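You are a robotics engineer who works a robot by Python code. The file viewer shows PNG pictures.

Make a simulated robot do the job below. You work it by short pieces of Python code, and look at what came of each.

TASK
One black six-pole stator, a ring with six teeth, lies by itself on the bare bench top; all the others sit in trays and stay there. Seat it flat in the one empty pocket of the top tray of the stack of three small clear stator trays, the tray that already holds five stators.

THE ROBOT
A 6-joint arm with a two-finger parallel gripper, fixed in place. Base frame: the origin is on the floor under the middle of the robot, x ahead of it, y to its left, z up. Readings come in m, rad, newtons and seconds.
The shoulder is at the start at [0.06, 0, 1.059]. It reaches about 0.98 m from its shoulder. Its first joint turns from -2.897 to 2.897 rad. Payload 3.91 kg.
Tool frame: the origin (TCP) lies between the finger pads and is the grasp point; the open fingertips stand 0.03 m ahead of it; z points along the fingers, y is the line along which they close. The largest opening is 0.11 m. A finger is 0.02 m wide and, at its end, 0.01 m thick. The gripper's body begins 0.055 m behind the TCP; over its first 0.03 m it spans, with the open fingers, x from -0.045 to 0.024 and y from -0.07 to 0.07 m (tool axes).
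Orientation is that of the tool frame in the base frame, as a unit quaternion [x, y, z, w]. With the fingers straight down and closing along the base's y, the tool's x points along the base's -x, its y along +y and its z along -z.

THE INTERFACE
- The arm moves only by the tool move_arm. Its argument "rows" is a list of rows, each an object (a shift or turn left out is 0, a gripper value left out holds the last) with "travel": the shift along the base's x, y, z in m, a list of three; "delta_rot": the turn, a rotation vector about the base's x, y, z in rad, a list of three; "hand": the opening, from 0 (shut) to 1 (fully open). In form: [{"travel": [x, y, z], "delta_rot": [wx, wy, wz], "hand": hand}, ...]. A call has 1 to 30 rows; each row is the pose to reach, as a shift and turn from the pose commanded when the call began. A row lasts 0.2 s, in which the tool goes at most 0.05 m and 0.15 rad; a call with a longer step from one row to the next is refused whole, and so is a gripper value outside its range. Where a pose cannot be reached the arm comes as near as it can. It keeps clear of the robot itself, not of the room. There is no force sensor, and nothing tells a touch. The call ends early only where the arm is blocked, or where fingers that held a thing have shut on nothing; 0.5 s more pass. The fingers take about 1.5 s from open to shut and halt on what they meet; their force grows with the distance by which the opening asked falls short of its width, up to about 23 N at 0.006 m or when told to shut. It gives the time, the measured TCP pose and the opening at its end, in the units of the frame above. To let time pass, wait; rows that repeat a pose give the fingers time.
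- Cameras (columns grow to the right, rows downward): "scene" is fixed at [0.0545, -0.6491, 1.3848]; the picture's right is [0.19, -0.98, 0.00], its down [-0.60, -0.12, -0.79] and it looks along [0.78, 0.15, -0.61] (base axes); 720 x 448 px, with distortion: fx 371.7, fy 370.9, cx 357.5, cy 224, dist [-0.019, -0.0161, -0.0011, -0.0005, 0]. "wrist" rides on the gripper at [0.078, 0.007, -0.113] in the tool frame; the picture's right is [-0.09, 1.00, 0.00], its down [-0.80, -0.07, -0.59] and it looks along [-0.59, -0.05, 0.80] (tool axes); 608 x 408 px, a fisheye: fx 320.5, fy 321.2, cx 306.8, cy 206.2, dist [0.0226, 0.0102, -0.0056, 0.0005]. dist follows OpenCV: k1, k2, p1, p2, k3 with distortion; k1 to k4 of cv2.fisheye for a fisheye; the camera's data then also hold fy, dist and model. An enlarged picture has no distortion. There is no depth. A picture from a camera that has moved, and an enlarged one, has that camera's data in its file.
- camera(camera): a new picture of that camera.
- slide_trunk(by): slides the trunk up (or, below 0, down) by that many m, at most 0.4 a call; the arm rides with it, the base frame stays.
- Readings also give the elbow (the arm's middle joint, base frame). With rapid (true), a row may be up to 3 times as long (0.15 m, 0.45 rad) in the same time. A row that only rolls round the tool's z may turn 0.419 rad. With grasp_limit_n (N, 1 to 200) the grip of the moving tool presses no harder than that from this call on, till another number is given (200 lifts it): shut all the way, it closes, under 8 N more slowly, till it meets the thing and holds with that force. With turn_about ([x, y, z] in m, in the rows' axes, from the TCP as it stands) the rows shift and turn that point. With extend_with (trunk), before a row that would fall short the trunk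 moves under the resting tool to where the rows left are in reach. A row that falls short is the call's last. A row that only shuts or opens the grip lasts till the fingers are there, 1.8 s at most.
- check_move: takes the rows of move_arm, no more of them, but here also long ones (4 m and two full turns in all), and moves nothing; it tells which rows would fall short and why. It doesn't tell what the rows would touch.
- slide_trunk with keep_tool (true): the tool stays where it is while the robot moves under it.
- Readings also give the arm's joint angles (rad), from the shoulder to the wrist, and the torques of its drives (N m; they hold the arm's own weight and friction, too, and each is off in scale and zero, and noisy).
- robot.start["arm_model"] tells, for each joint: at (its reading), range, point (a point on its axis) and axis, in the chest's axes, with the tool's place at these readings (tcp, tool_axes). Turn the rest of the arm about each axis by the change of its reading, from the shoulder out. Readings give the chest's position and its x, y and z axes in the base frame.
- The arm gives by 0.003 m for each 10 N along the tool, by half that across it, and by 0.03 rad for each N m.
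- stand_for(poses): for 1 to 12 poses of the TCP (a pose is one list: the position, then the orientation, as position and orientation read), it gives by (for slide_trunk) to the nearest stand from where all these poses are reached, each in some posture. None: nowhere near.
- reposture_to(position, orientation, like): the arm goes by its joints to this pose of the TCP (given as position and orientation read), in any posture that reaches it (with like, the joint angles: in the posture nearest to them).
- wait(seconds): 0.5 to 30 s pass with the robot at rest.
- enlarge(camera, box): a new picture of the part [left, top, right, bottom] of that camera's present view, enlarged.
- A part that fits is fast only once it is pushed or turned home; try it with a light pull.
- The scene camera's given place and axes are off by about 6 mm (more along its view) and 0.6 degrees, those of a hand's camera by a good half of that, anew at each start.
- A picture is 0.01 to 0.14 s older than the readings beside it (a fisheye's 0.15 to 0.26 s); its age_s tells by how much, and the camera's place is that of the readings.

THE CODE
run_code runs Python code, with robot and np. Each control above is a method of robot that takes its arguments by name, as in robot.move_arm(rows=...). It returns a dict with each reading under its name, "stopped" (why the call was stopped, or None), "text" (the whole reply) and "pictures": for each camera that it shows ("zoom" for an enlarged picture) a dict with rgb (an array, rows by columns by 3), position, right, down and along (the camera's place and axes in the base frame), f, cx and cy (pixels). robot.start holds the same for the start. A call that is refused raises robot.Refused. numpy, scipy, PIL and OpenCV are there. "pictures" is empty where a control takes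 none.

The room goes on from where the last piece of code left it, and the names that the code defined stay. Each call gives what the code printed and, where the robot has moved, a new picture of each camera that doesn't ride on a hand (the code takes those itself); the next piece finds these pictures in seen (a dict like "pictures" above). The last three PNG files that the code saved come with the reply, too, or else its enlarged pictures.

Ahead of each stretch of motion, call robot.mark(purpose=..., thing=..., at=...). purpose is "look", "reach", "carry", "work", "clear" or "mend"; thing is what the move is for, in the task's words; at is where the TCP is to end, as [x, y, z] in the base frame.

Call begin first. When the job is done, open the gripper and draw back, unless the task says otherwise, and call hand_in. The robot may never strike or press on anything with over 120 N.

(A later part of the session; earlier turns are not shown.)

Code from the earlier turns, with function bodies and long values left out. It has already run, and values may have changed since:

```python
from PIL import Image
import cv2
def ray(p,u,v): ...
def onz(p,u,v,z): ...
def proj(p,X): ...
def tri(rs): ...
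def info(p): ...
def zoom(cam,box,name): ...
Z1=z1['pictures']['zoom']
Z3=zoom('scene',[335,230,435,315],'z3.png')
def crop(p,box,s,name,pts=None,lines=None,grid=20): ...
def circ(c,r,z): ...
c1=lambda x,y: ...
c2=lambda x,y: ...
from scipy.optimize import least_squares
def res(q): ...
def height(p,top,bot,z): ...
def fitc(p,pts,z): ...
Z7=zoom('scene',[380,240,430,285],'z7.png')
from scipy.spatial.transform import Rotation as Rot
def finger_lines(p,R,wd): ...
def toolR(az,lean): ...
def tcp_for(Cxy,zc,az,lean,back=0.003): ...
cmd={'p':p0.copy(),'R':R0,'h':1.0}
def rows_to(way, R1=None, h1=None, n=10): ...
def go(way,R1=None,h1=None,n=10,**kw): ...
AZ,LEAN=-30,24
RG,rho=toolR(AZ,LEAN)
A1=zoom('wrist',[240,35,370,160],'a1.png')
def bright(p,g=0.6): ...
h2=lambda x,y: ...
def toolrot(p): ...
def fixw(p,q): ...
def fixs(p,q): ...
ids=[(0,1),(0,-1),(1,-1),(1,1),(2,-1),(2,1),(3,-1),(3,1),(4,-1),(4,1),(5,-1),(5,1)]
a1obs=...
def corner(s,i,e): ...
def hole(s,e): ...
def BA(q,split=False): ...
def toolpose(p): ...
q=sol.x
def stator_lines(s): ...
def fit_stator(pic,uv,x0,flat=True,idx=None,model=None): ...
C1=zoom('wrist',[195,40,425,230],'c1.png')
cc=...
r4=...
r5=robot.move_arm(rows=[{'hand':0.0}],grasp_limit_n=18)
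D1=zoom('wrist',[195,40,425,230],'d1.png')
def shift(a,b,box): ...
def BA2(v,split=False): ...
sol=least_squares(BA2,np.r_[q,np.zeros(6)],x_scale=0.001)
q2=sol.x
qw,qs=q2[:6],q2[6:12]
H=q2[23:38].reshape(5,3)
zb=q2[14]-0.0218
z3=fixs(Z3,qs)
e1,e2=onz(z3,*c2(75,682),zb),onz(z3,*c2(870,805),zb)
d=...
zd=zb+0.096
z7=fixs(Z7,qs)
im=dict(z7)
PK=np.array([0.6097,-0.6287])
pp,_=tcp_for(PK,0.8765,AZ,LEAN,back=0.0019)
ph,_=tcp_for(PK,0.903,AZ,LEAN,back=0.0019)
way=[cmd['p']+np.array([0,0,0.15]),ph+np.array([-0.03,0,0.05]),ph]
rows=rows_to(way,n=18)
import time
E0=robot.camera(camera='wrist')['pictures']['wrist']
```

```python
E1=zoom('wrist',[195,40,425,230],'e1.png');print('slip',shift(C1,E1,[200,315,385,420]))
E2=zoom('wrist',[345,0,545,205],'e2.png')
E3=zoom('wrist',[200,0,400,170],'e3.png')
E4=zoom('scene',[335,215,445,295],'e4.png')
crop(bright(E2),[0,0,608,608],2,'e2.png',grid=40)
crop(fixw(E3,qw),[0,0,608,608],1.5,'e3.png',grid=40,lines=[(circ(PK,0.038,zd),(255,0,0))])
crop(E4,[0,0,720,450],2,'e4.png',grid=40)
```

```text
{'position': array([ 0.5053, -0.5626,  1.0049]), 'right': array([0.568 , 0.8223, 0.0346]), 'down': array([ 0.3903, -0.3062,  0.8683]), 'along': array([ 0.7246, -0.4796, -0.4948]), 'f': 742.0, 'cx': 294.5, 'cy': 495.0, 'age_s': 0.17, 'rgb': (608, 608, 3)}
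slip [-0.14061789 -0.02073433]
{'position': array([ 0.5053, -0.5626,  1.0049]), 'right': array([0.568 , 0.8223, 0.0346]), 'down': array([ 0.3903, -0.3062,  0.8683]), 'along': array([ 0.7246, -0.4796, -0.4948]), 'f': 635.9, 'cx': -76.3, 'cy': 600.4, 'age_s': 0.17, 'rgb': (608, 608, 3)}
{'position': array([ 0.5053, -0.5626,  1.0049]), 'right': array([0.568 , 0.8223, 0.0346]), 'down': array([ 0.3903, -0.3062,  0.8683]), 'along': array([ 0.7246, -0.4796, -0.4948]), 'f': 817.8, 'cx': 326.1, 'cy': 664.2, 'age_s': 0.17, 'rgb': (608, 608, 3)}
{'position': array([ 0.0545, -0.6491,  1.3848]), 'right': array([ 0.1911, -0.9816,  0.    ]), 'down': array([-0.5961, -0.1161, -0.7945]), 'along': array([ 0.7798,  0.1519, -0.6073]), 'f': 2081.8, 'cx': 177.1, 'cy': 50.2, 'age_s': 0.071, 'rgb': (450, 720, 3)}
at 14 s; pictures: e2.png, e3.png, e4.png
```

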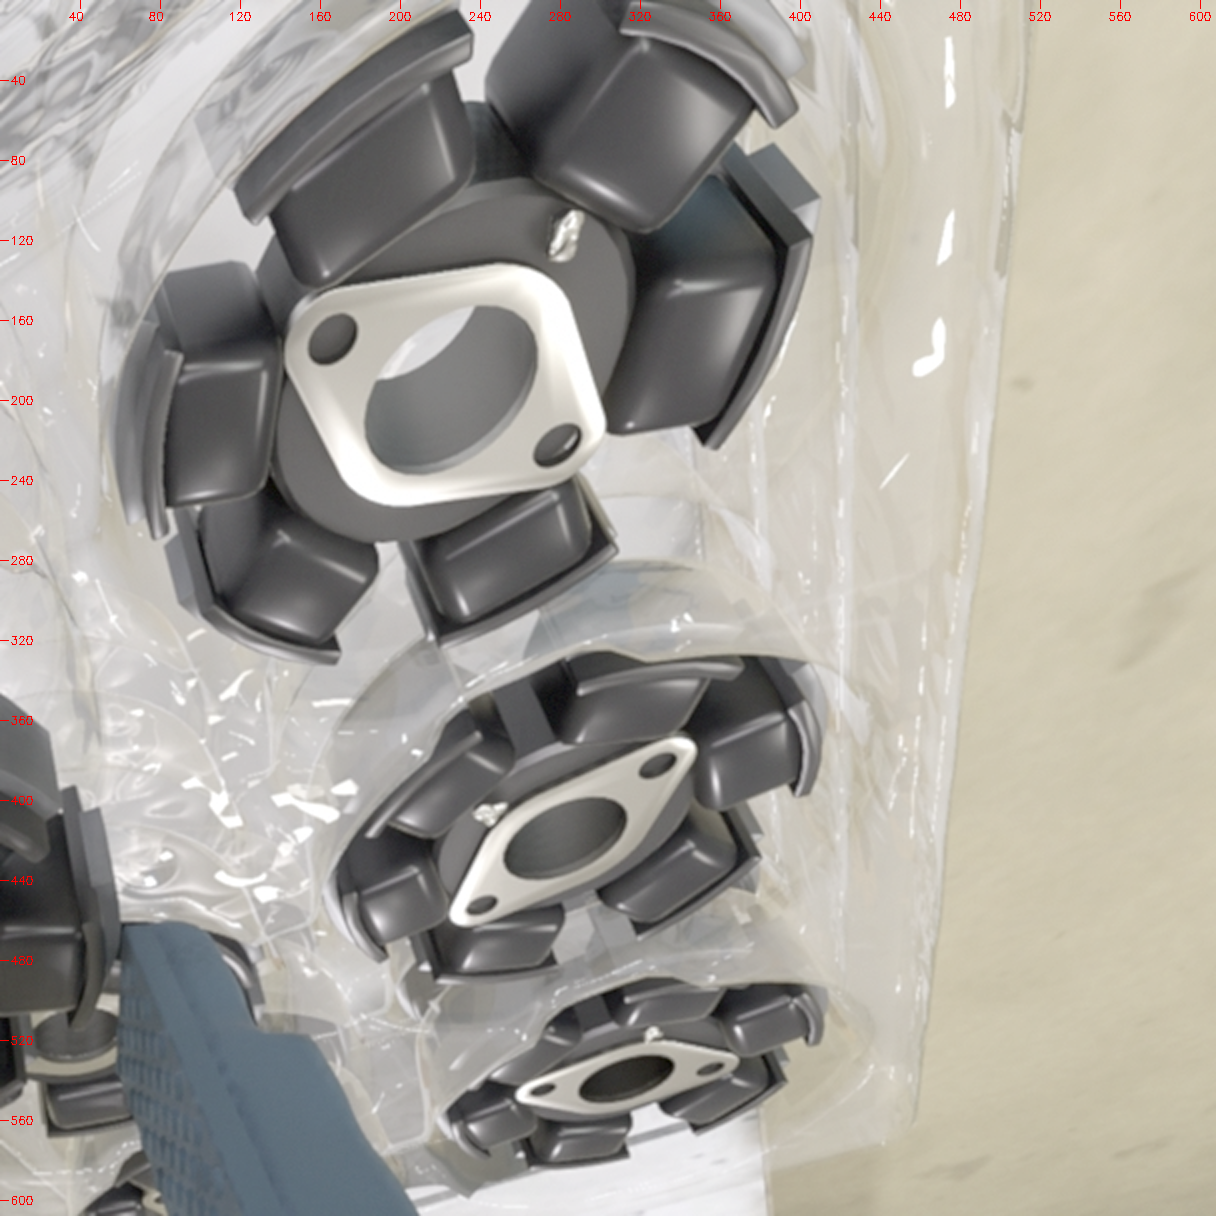

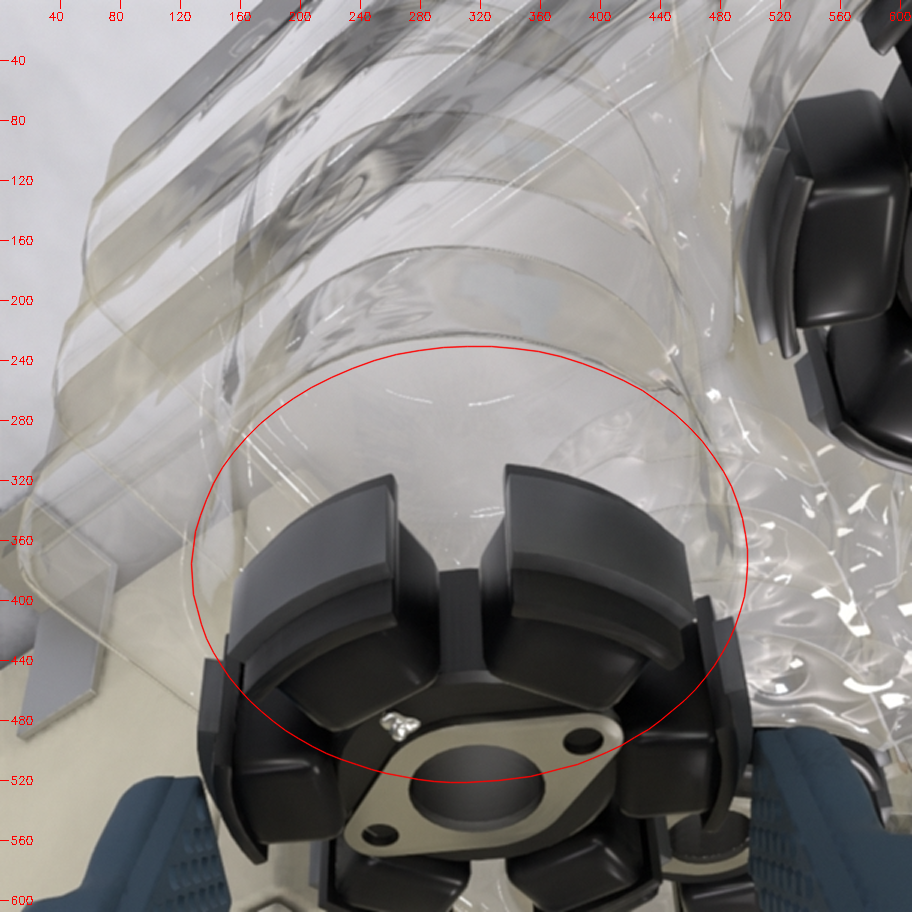

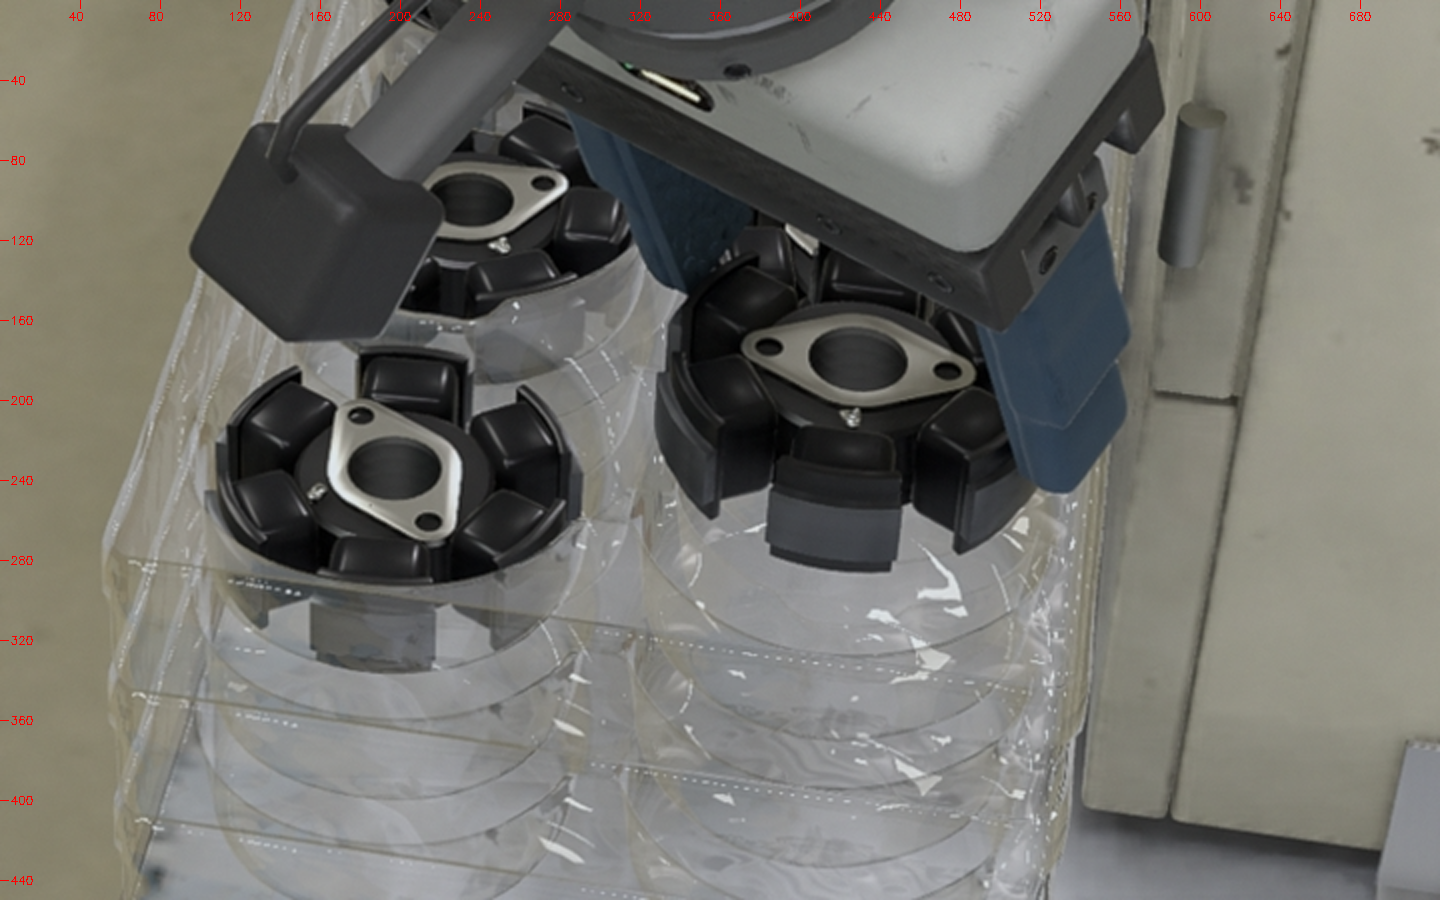

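```python
h15=lambda x,y:((x+.5)/1.5-.5,(y+.5)/1.5-.5)
e7=lambda x,y:(100+(x+.5)/2-.5,(y+.5)/2-.5)
e4=fixs(E4,qs)
com=[((E2,h2(333,338)),(e4,h2(428,521))),((E2,h2(557,444)),(e4,h2(360,415))),((E2,h2(482,904)),(e4,h2(544,183))),((E2,h2(564,838)),(e4,h2(472,200))),((E2,h2(626,1077)),(fixs(Z1,qs),(321,94))),
 ((E1,h2(703,681)),(e4,h2(769,346))),((E1,h2(457,795)),(e4,h2(946,371)))]
def mv(p,v):
    o=fixw(p,qw);o['position']=o['position']+v[:3];dR=Rot.from_rotvec(v[3:6])
    for k in('right','down','along'):o[k]=dR.apply(o[k])
    return o
def f(v):
    X=v[6:].reshape(-1,3);r=[]
    for x,(a,b) in zip(X,com):
        r+=list((proj(mv(a[0],v),x)[0]-a[1])/0.6)+list((proj(b[0],x)[0]-b[1])/0.6)
    r+=[(np.linalg.norm(X[0]-X[1])-2*q2[19])/0.0002,(np.linalg.norm(X[5]-X[6])-2*q2[19])/0.0002]
    return np.r_[r,v[:3]/0.002,v[3:6]/0.004]
X0=[tri([ray(fixw(a[0],qw),*a[1]),ray(b[0],*b[1])])[0] for a,b in com]
s=least_squares(f,np.r_[np.zeros(6),np.ravel(X0)],x_scale=0.001);vE=s.x[:6];XE=s.x[6:].reshape(-1,3)
print(vE.round(4));print(XE.round(4));print(s.fun.round(1))
held=XE[5:7].mean(0);print('held hub',held,'nearL',XE[:2].mean(0))
rw=[h15(*t) for t in[(262,412),(300,378),(350,353),(400,340),(470,334),(540,341),(600,360),(650,388)]]
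rs_=[e7(*t) for t in[(90,480),(130,535),(200,593),(300,641),(400,663),(480,667),(560,659),(640,637),(720,601),(770,563)]]
def fitrim(rw,rs_,x0):
    g=lambda c:[np.hypot(*(onz(mv(E3,vE),*t,c[2])[:2]-c[:2]))-c[3] for t in rw]+[np.hypot(*(onz(z7,*t,c[2])[:2]-c[:2]))-c[3] for t in rs_]
    r=least_squares(g,x0,x_scale=0.001);print(r.x.round(4),np.round(np.array(r.fun)*1000,1));return r.x
rim=fitrim(rw,rs_,[*PK,zd,0.038])
fw=[h15(*t) for t in[(270,332),(310,290),(360,262),(450,246),(530,256),(600,290),(650,340)]]
fs=[e7(*t) for t in[(88,540),(105,620),(160,710),(240,775),(330,808),(430,817),(530,807),(620,780),(700,733)]]
flo=fitrim(fw,fs,[*PK,0.85,0.034])
# deck near edge, seen by both
for z in(0.872,0.874,0.876,0.878):
    print(z,[onz(mv(E3,vE),*h15(*t),z)[0].round(4) for t in[(520,178),(620,112),(100,437)]],[onz(z7,*e7(*t),z)[0].round(4) for t in[(100,638),(500,693),(800,733)]])
```

```text
[ 0.0013  0.0005  0.0011  0.001  -0.0006 -0.0013]
[[ 0.5984 -0.5554  0.8669]
 [ 0.6244 -0.5379  0.8667]
 [ 0.7018 -0.5602  0.8652]
 [ 0.6967 -0.5464  0.8627]
 [ 0.7761 -0.5466  0.8641]
 [ 0.612  -0.6134  0.9072]
 [ 0.6116 -0.6447  0.9074]]
[-0.2  0.1 -0.4  0.   0.3 -0.   0.6  0.2  0.1  0.1  0.   0.2 -0.1 -0.1 -0.  -0.1 -0.2 -0.  -0.3 -0.2  0.1  0.2 -0.3  0.3 -0.1 -0.2  0.4 -0.3 -0.  -0.3  0.6
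  0.2  0.5  0.2 -0.1 -0.3]
held hub [ 0.61181413 -0.62905231  0.90725731] nearL [ 0.61139004 -0.54665386  0.86676159]
[ 0.6113 -0.629   0.8727  0.0383] [-0.4  0.2  0.3  0.1 -0.  -0.  -0.  -0.1 -0.2 -0.1  0.1  0.3  0.1 -0.1 -0.3 -0.4  0.   0.4]
[ 0.6101 -0.6289  0.8482  0.0337] [-0.2  0.1  0.  -0.3 -0.3 -0.4 -0.3  0.8 -0.3  0.   0.9  0.7 -0.1 -0.6 -0.4  0.5]
0.872 [np.float64(0.57), np.float64(0.5707), np.float64(0.5649)] [np.float64(0.5713), np.float64(0.5715), np.float64(0.5719)]
0.874 [np.float64(0.5691), np.float64(0.5698), np.float64(0.5641)] [np.float64(0.5692), np.float64(0.5695), np.float64(0.5699)]
0.876 [np.float64(0.5682), np.float64(0.5689), np.float64(0.5632)] [np.float64(0.5672), np.float64(0.5675), np.float64(0.5679)]
0.878 [np.float64(0.5673), np.float64(0.568), np.float64(0.5624)] [np.float64(0.5652), np.float64(0.5655), np.float64(0.5659)]
at 14 s; pictures: none, as the robot has not moved
```

```python
pp=cmd['p']+np.array([-0.0008,0.0001,-0.028])
robot.mark(purpose='carry',thing='black six-pole stator into the empty pocket of the top tray',at=[float(v) for v in pp])
r7=go([pp],n=8)
time.sleep(0.4)
G1=zoom('wrist',[195,40,425,230],'g1.png');print('slip',shift(C1,G1,[200,315,385,420]))
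G2=zoom('wrist',[345,0,545,205],'g2.png')
G4=zoom('scene',[335,215,445,295],'g4.png');print('tray shift px',shift(E4,G4,[150,190,250,280]))
crop(G1,[0,0,608,608],2,'g1.png',grid=40)
crop(bright(G2),[0,0,608,608],2,'g2.png',grid=40)
crop(G4,[0,0,720,450],2,'g4.png',grid=40)
```

```text
clock: 15.5
position: [0.603, -0.6259, 0.9073]
orientation: [0.254, 0.945, -0.054, 0.201]
grip_width: 0.0696
joint angles: [0.892, 1.196, 0.0, 0.679, 0.19, 0.881, -0.461]
joint torques: [1.37, -31.31, 2.81, -9.0, 0.22, -0.95, 0.2]
elbow: [0.3042, -0.3003, 1.1689]
joints allow a turn about the tool's z of: [3.491, -2.443]
trunk travel left (down, up): [-0.484, 0.126]
chest position: [0.0013, 0.0005, 1.0586]
chest axes: [[1.0, -0.0001, -0.0001], [0.0001, 1.0, 0.0], [0.0001, 0.0, 1.0]]
cmd [ 0.6046 -0.6261  0.9065] [ 0.2532  0.9448 -0.0538  0.2008] stopped None
{'position': array([ 0.5039, -0.561 ,  0.9787]), 'right': array([0.5684, 0.822 , 0.0347]), 'down': array([ 0.3881, -0.305 ,  0.8697]), 'along': array([ 0.7255, -0.4808, -0.4923]), 'f': 742.0, 'cx': 294.5, 'cy': 495.0, 'age_s': 0.163, 'rgb': (608, 608, 3)}
slip [-0.15979145  0.00898186]
{'position': array([ 0.5039, -0.561 ,  0.9787]), 'right': array([0.5684, 0.822 , 0.0347]), 'down': array([ 0.3881, -0.305 ,  0.8697]), 'along': array([ 0.7255, -0.4808, -0.4923]), 'f': 635.9, 'cx': -76.3, 'cy': 600.4, 'age_s': 0.163, 'rgb': (608, 608, 3)}
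{'position': array([ 0.0545, -0.6491,  1.3848]), 'right': array([ 0.1911, -0.9816,  0.    ]), 'down': array([-0.5961, -0.1161, -0.7945]), 'along': array([ 0.7798,  0.1519, -0.6073]), 'f': 2081.8, 'cx': 177.1, 'cy': 50.2, 'age_s': 0.063, 'rgb': (450, 720, 3)}
tray shift px [0.12091935 0.04954612]
at 16 s; pictures: scene, g1.png, g2.png, g4.png
```

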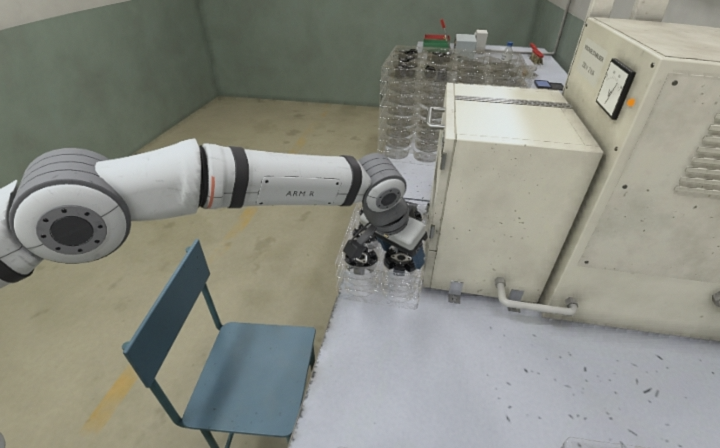

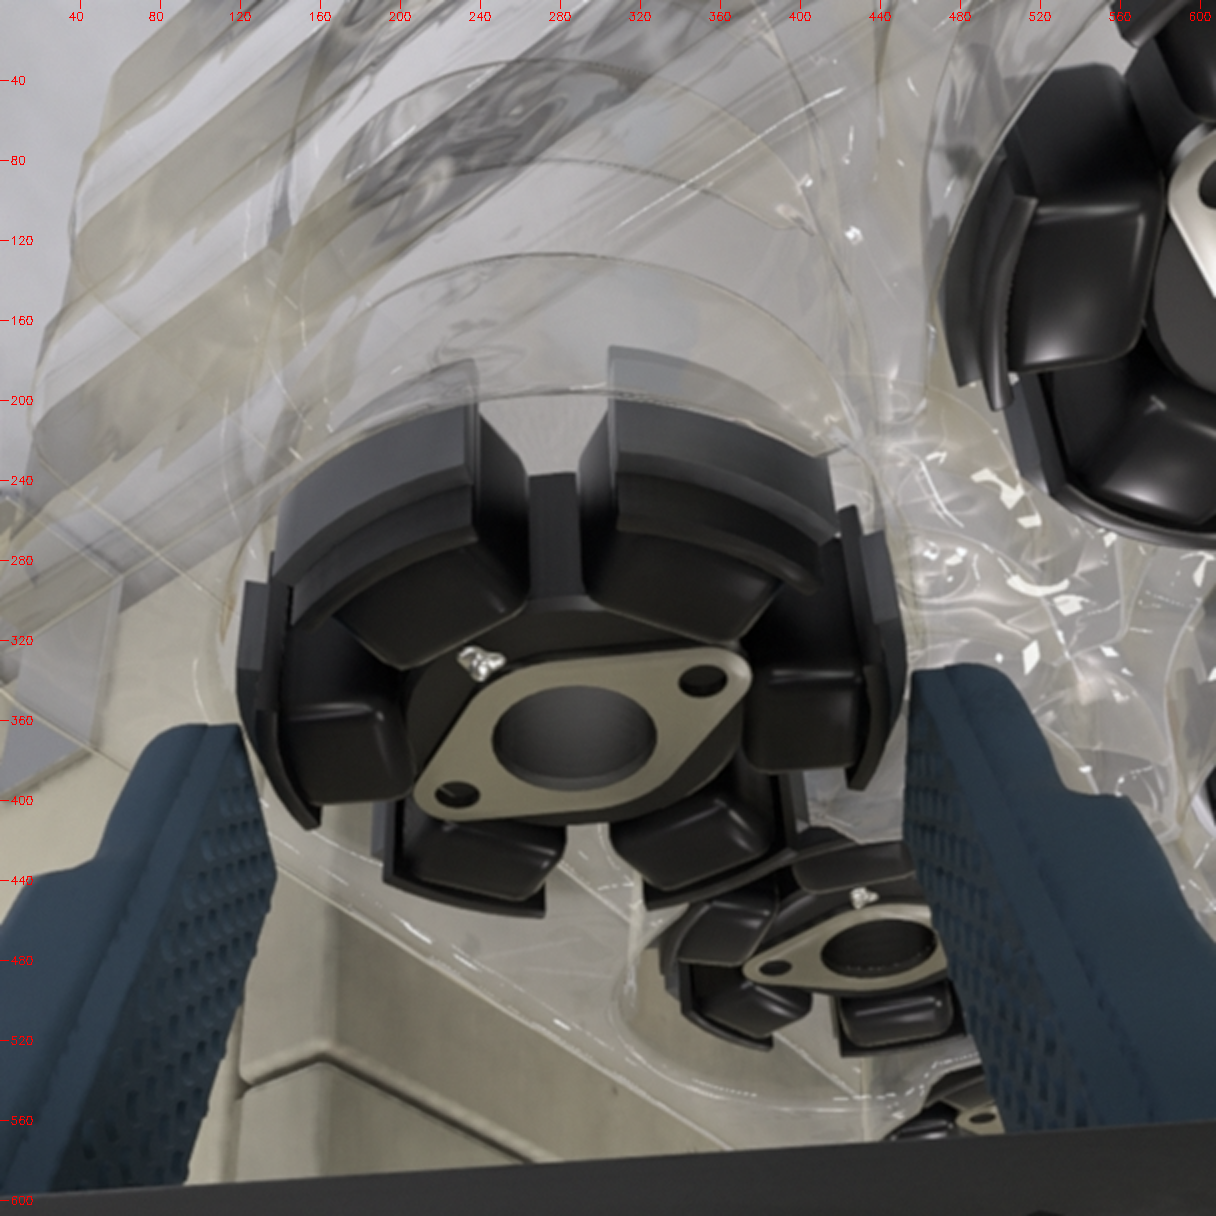

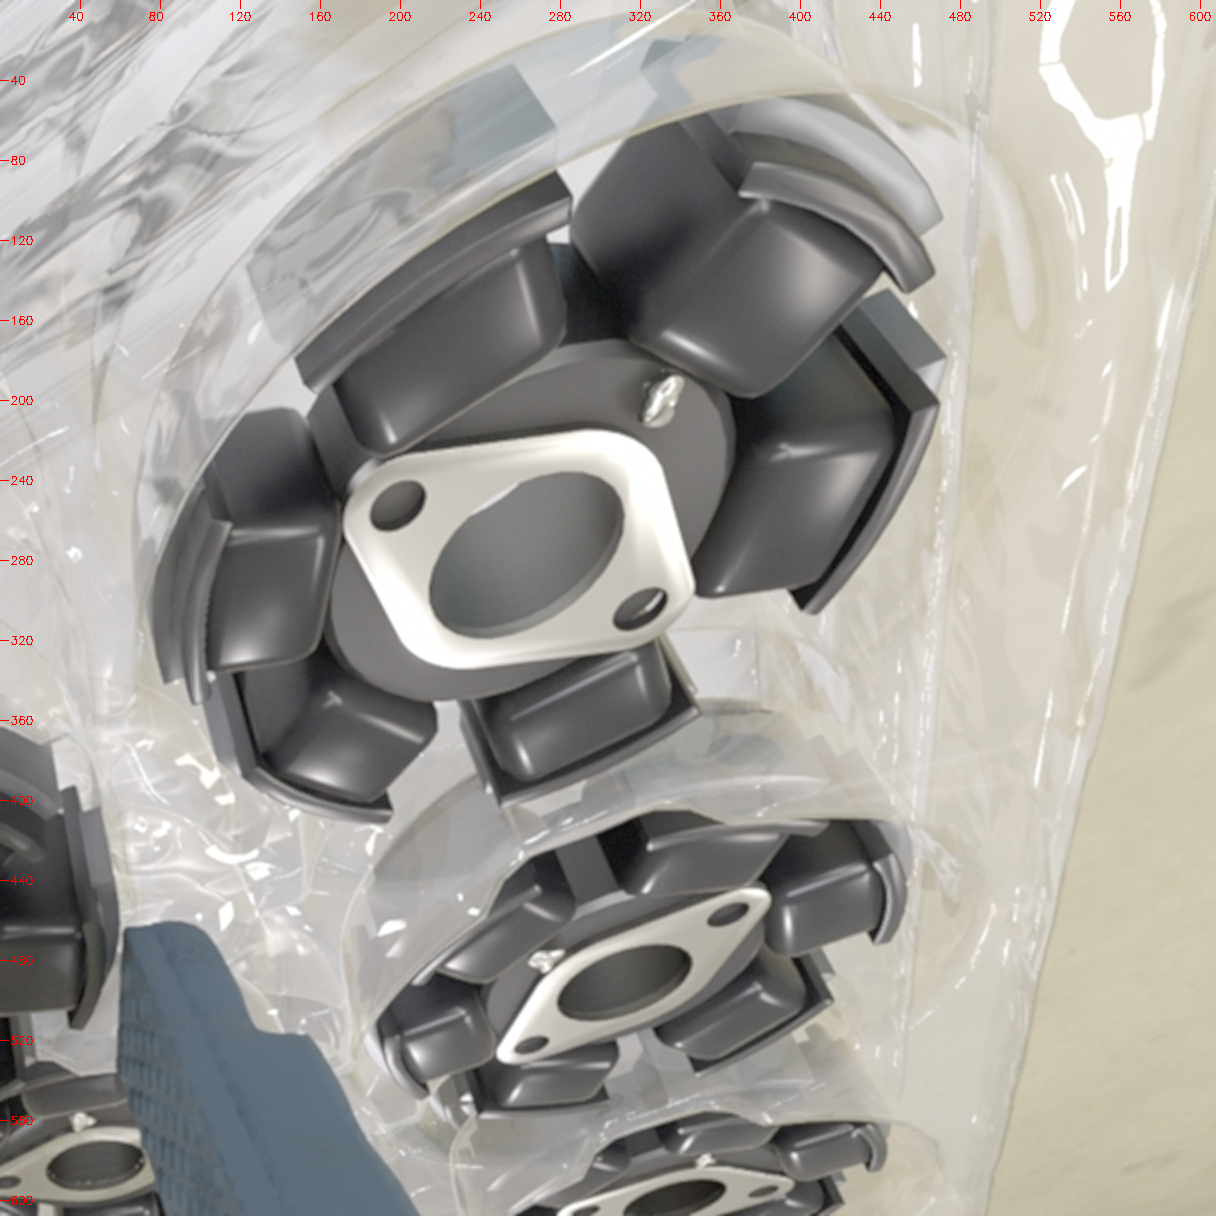

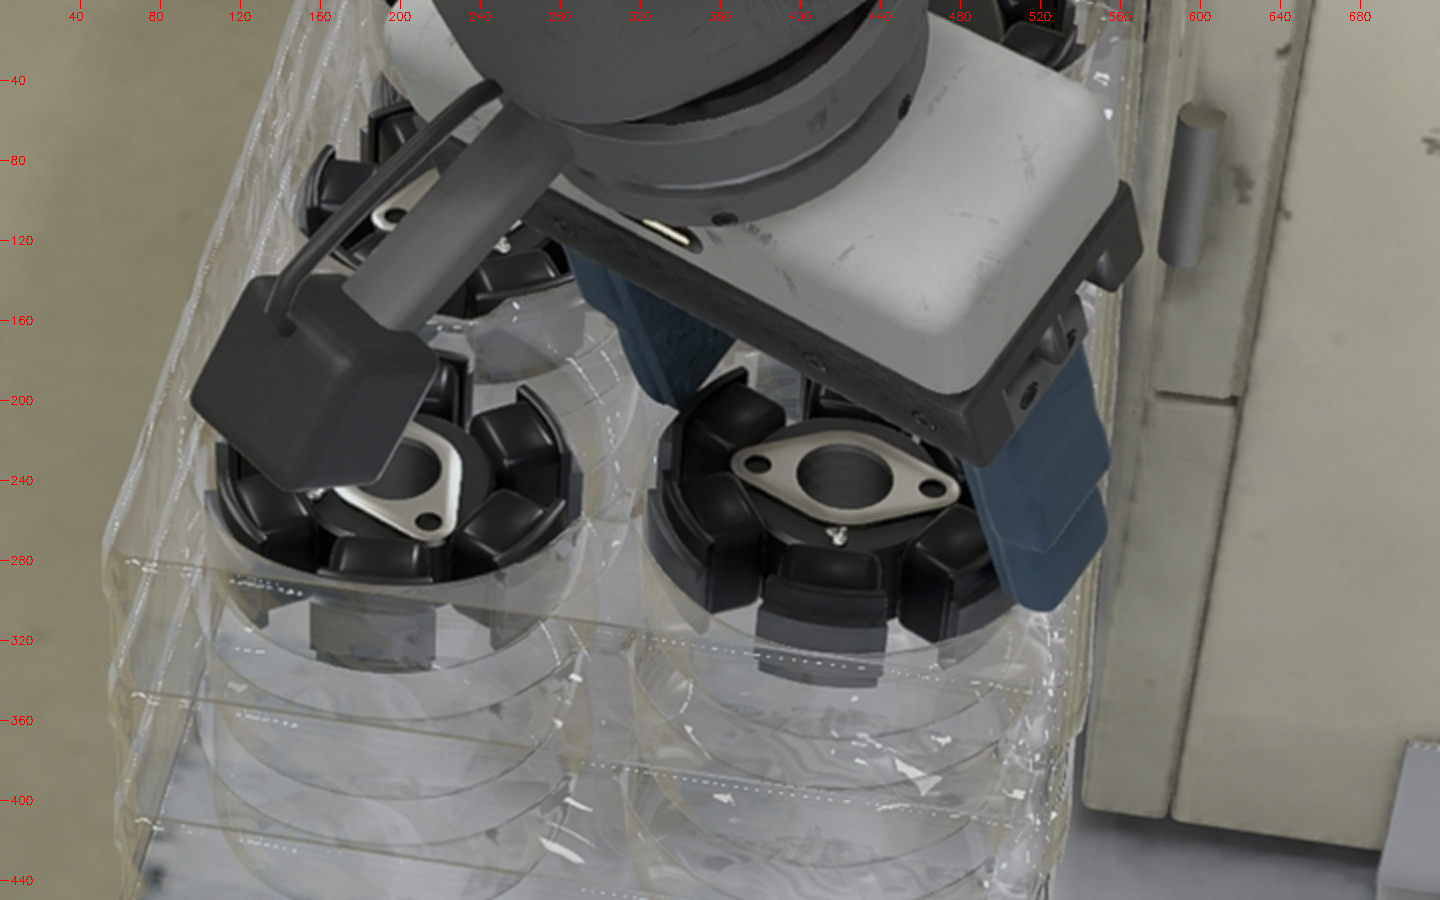

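```python
g4=fixs(G4,qs)
# register this wrist view on the fixed points found before
fx=[(XE[0],G2,h2(398,505)),(XE[1],G2,h2(640,609)),(XE[2],G2,h2(531,1045)),(XE[3],G2,h2(624,983))]
hp=[(h2(703,681),h2(758,464)),(h2(457,795),h2(932,488))]
def f(v):
    r=[]
    for X,p,uv in fx:r+=list((proj(mv(p,v),X)[0]-uv)/0.6)
    for X,(a,b) in zip(v[6:].reshape(2,3),hp):r+=list((proj(mv(G1,v),X)[0]-a)/0.6)+list((proj(g4,X)[0]-b)/0.6)
    return np.r_[r,v[:3]/0.002,v[3:6]/0.004]
s=least_squares(f,np.r_[np.zeros(6),(XE[5:7]-[0,0,0.028]).ravel()],x_scale=0.001)
hub=s.x[6:].reshape(2,3).mean(0);print(s.x[:6].round(4),s.fun.round(1));print('hub',hub,'rim',rim,'floor',flo,'corner z',hub[2]-0.0046)
```

```text
[ 0.0029 -0.0003 -0.0006 -0.0017  0.0052 -0.0005] [-0.4  0.1  0.9  0.4  0.7  0.4 -1.4 -1.2  0.   0.1 -0.1  0.3  0.   0.  -0.   0.1  1.5 -0.2 -0.3 -0.4  1.3 -0.1]
hub [ 0.61219722 -0.62893769  0.87891195] rim [ 0.61132243 -0.62895114  0.87272607  0.03827207] floor [ 0.61006475 -0.62890944  0.84824089  0.03374909] corner z 0.8743119514619625
at 16 s; pictures: none, as the robot has not moved
```

```python
d=[-0.001,0.0,0.0]
robot.mark(purpose='clear',thing='black six-pole stator in the pocket',at=[float(v) for v in cmd['p']+d])
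r8=robot.move_arm(rows=[{'travel':d},{'travel':d,'hand':0.72}])
cmd['p']=cmd['p']+d;cmd['h']=0.72;print(r8['text'])
time.sleep(0.5)
H1=zoom('wrist',[195,40,425,230],'h1.png')
H4=zoom('scene',[335,215,445,295],'h4.png')
crop(bright(H1),[0,0,608,608],2,'h1.png',grid=40)
crop(H4,[0,0,720,450],2,'h4.png',grid=40)
```

```text
clock: 16.2
position: [0.6029, -0.6246, 0.9088]
orientation: [0.253, 0.944, -0.055, 0.203]
grip_width: 0.0781
joint angles: [0.89, 1.187, 0.0, 0.696, 0.195, 0.869, -0.464]
joint torques: [6.06, -31.24, 2.89, -8.97, -0.74, -0.93, 0.27]
elbow: [0.3013, -0.2996, 1.1739]
joints allow a turn about the tool's z of: [3.491, -2.443]
trunk travel left (down, up): [-0.484, 0.126]
chest position: [0.0015, 0.0008, 1.0586]
chest axes: [[1.0, -0.0001, -0.0002], [0.0001, 1.0, -0.0004], [0.0002, 0.0004, 1.0]]
{'position': array([ 0.504 , -0.5601,  0.9789]), 'right': array([0.5662, 0.8234, 0.0364]), 'down': array([ 0.3863, -0.3041,  0.8708]), 'along': array([ 0.728 , -0.479 , -0.4904]), 'f': 742.0, 'cx': 294.5, 'cy': 495.0, 'age_s': 0.16, 'rgb': (608, 608, 3)}
{'position': array([ 0.0545, -0.6491,  1.3848]), 'right': array([ 0.1911, -0.9816,  0.    ]), 'down': array([-0.5961, -0.1161, -0.7945]), 'along': array([ 0.7798,  0.1519, -0.6073]), 'f': 2081.8, 'cx': 177.1, 'cy': 50.2, 'age_s': 0.094, 'rgb': (450, 720, 3)}
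at 16 s; pictures: scene, h1.png, h4.png
```

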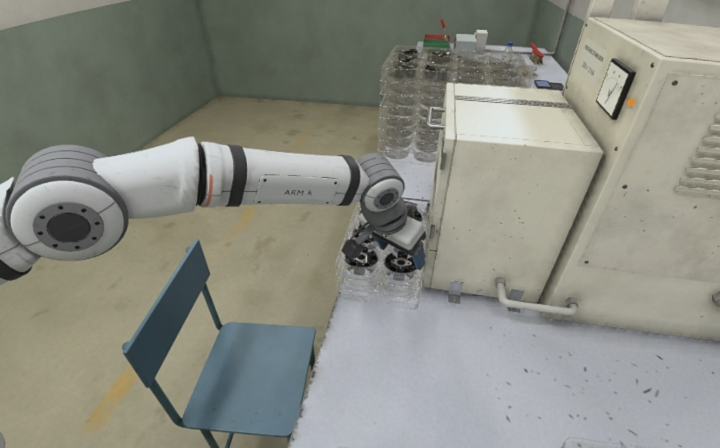

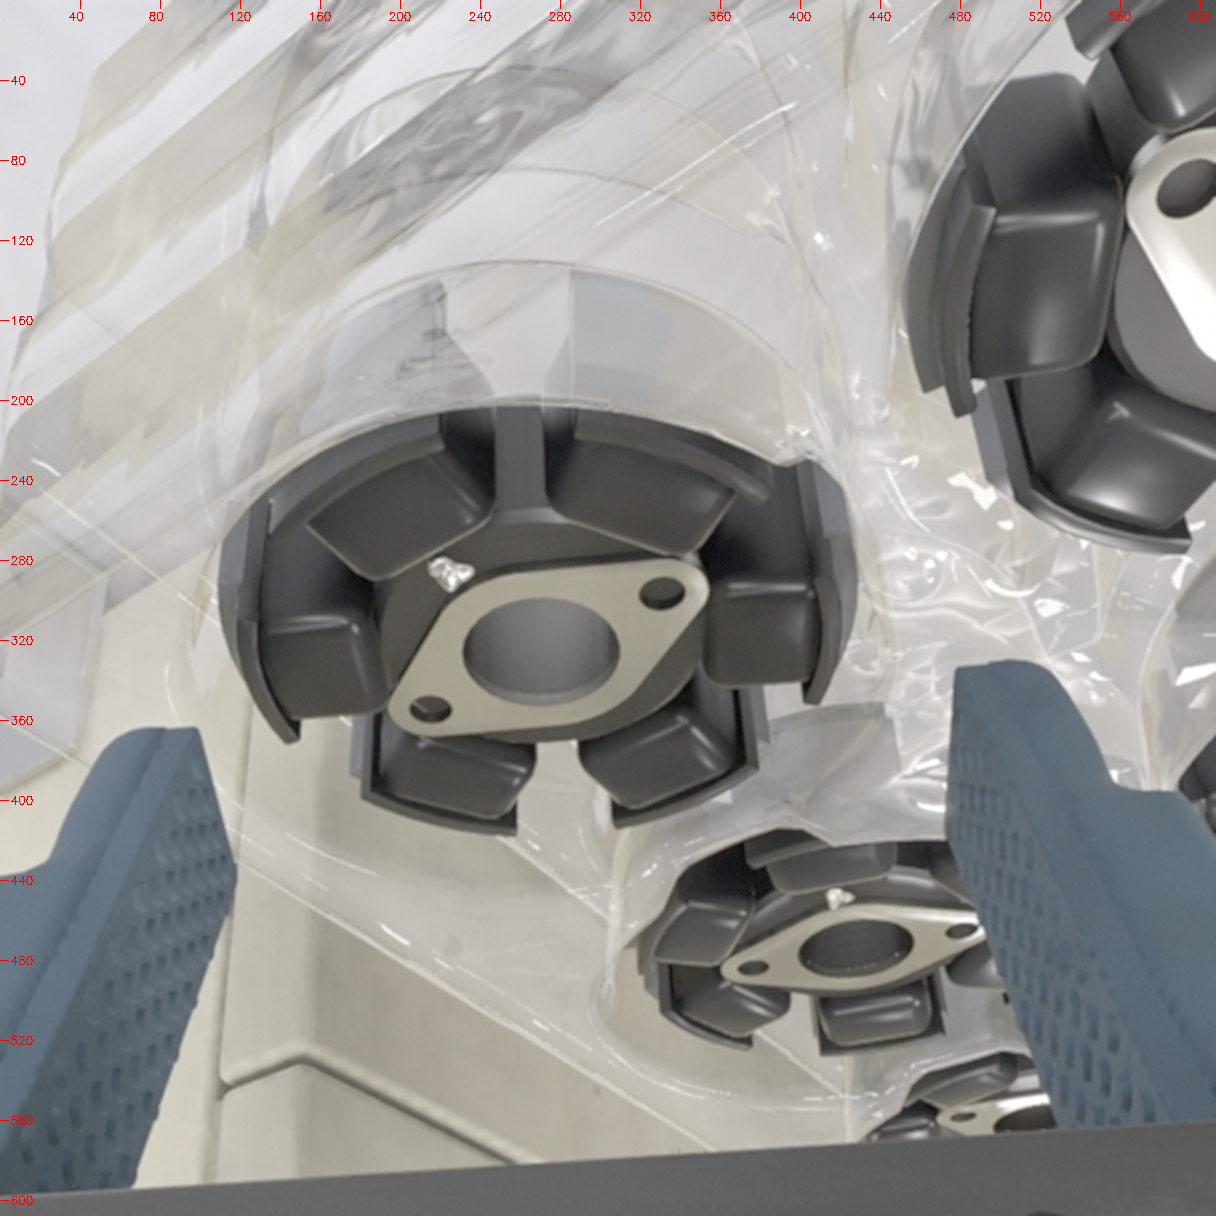

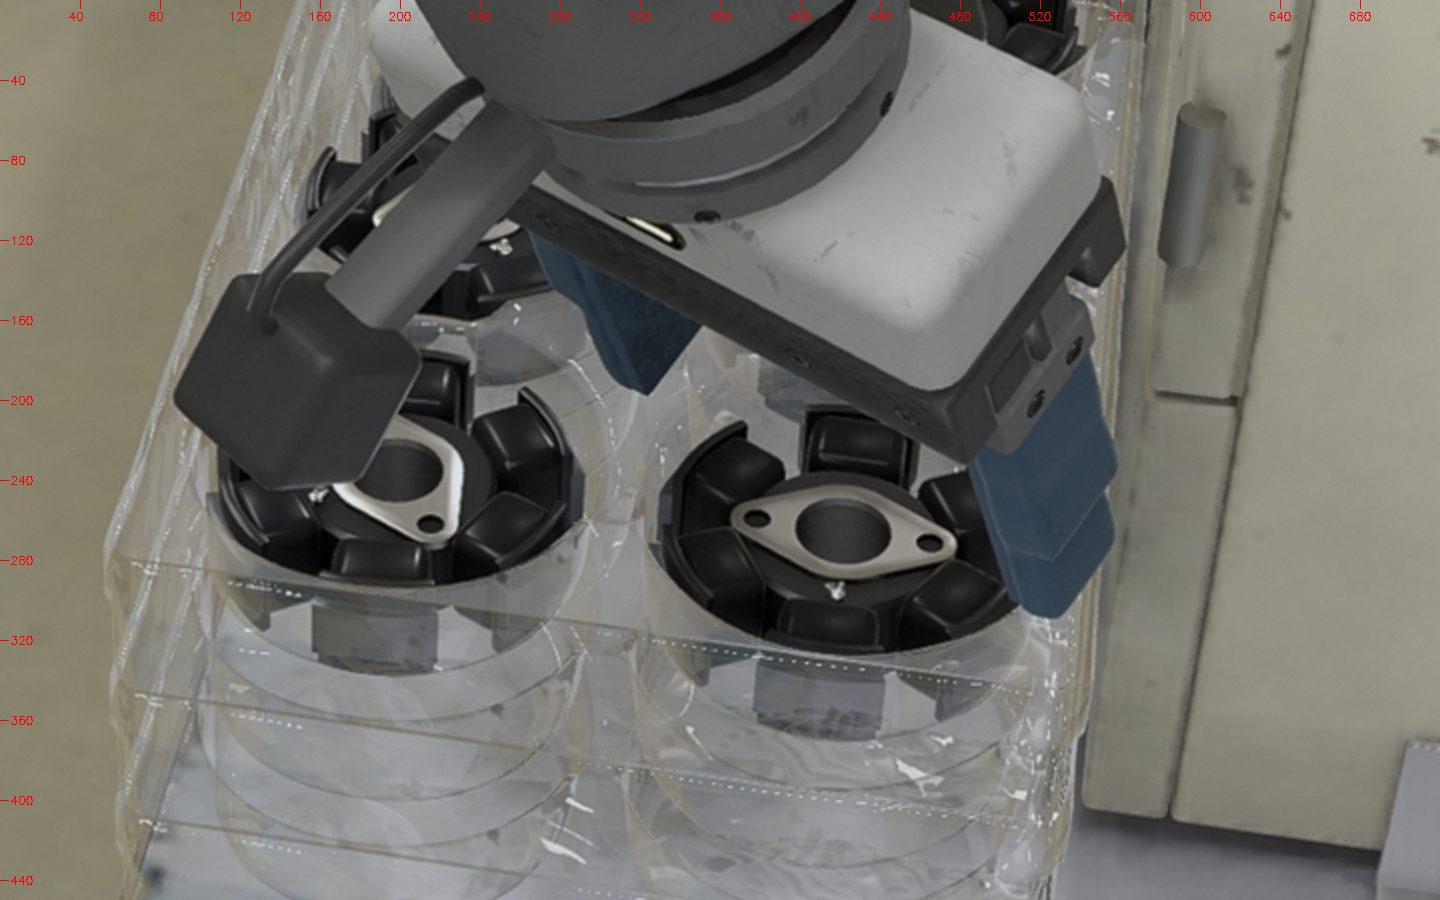

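```python
end=cmd['p']+np.array([-0.10,0.09,0.16])
rows=rows_to([cmd['p']+np.array([0,0,0.08]),end],n=11)
for i,r in enumerate(rows): r['hand']=float(0.72+0.28*np.clip((i-3)/6,0,1))
assert 'every row' in robot.check_move(rows=rows)['text']
robot.mark(purpose='clear',thing='black six-pole stator in the pocket',at=[float(v) for v in end])
r9=robot.move_arm(rows=rows);cmd['p']=end;cmd['h']=1.0;print(r9['text'])
time.sleep(0.5)
J0=robot.camera(camera='wrist')['pictures']['wrist'];Image.fromarray(J0['rgb']).save('j0.png')
uv=proj(fixw(J0,qw),[0.67,-0.59,0.87])[0];print(uv)
J1=zoom('wrist',[int(uv[0]-110),max(0,int(uv[1]-110)),int(uv[0]+110),int(uv[1]+90)],'j1.png')
J4=zoom('scene',[320,185,450,315],'j4.png')
hh=[(759,767),(616,828),(820,703),(832,579),(576,421),(438,432),(240,622),(289,744),(361,795),(515,835),(662,593),(430,709)]
x,e=fit_stator(fixw(H1,qw),[h2(*t) for t in hh],[0.61,-0.629,0.87,0],False,idx=[0,1,2,3,5,6,8,9,10,11,12,13])
print('placed stator top',x[:3].round(4),'tilt deg',np.degrees(x[4:]).round(2),e)
print('hub',tri([ray(fixw(H1,qw),*h2(543,652)),ray(fixs(H4,qs),*h2(843,531))]),'neighbour',tri([ray(fixw(H1,qw),*h2(1187,187)),ray(fixs(H4,qs),*h2(430,524))]))
```

```text
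clock: 18.9
position: [0.5026, -0.5381, 1.0677]
orientation: [0.254, 0.944, -0.055, 0.202]
grip_width: 0.1101
joint angles: [0.929, 0.618, 0.0, 1.354, 0.227, 0.789, -0.531]
joint torques: [1.86, -24.65, 2.95, -9.57, 0.13, -0.61, 0.25]
elbow: [0.2178, -0.2071, 1.3622]
joints allow a turn about the tool's z of: [3.491, -2.443]
trunk travel left (down, up): [-0.484, 0.126]
chest position: [0.0013, 0.0003, 1.0585]
chest axes: [[1.0, -0.0001, -0.0001], [0.0001, 1.0, 0.0002], [0.0001, -0.0002, 1.0]]
[342.76057269 125.66650033]
{'position': array([ 0.4043, -0.4736,  1.1362]), 'right': array([0.5705, 0.8206, 0.0335]), 'down': array([ 0.3854, -0.3034,  0.8715]), 'along': array([ 0.7253, -0.4843, -0.4893]), 'f': 743.7, 'cx': 198.8, 'cy': 561.6, 'age_s': 0.183, 'rgb': (608, 608, 3)}
{'position': array([ 0.0545, -0.6491,  1.3848]), 'right': array([ 0.1911, -0.9816,  0.    ]), 'down': array([-0.5961, -0.1161, -0.7945]), 'along': array([ 0.7798,  0.1519, -0.6073]), 'f': 1279.6, 'cx': 264.8, 'cy': 134.6, 'age_s': 0.117, 'rgb': (450, 720, 3)}
placed stator top [ 0.6091 -0.6303  0.8692] tilt deg [0.25 0.19] 0.8428129909752757
hub (array([ 0.60863312, -0.62966058,  0.86841098]), [0.0003042620196664089, 0.0003042620196662135]) neighbour (array([ 0.59222259, -0.55686653,  0.87205334]), [6.412527433637789e-06, 6.412527433766964e-06])
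at 19 s; pictures: scene, j0.png, j1.png, j4.png
```

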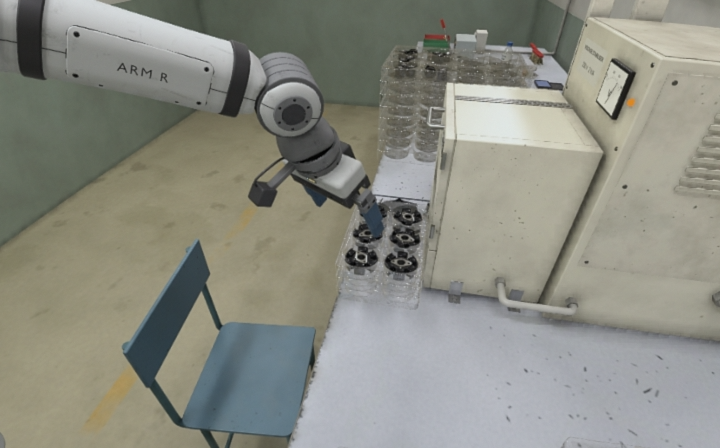

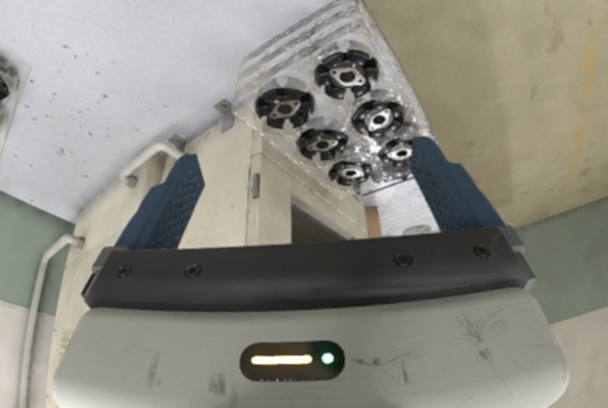

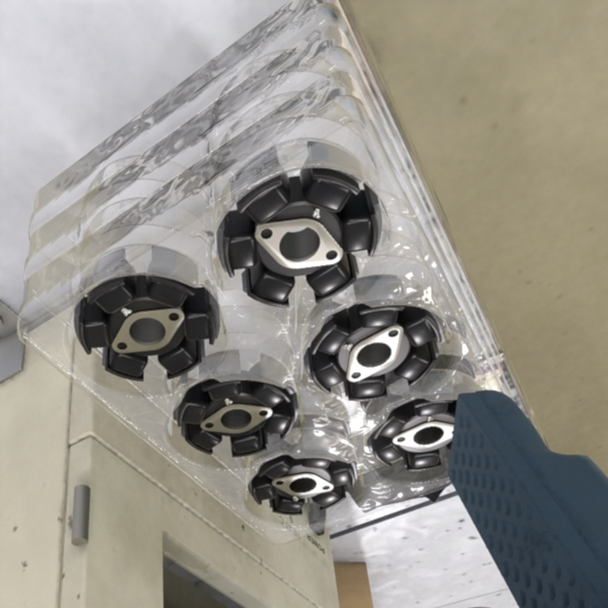

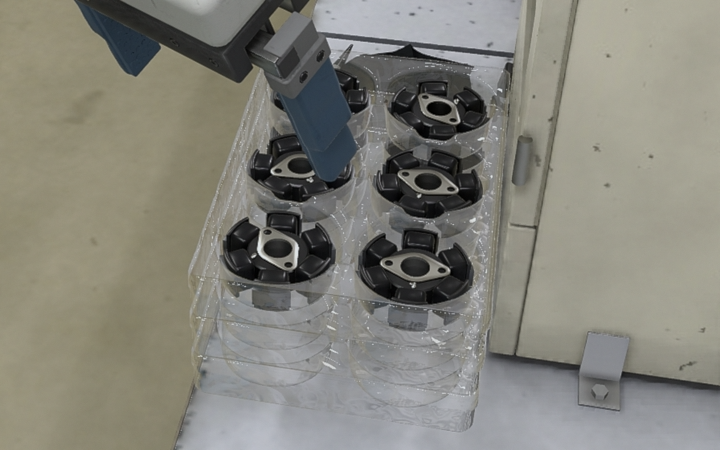

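```python
for n,a,b in[('placed',(148,330),(415.5,266)),('nearL',(300,244),(278.5,247.5)),('midR',(236,418),(428,181)),('farR',(303,485),(439,108))]:
    print(n,tri([ray(fixw(J1,qw),*a),ray(fixs(J4,qs),*b)])[0].round(4))
print('tray shift mm',shift(Z1,J4,[230,215,335,285])/1279.6*750)
```

```text
placed [ 0.6088 -0.6299  0.8689]
nearL [ 0.6078 -0.5483  0.8699]
midR [ 0.6872 -0.6297  0.8699]
farR [ 0.7665 -0.6296  0.8705]
tray shift mm [0.39670208 0.3518402 ]
at 19 s; pictures: none, as the robot has not moved
```

Request:
hand_in()

```text
Handed in.
```

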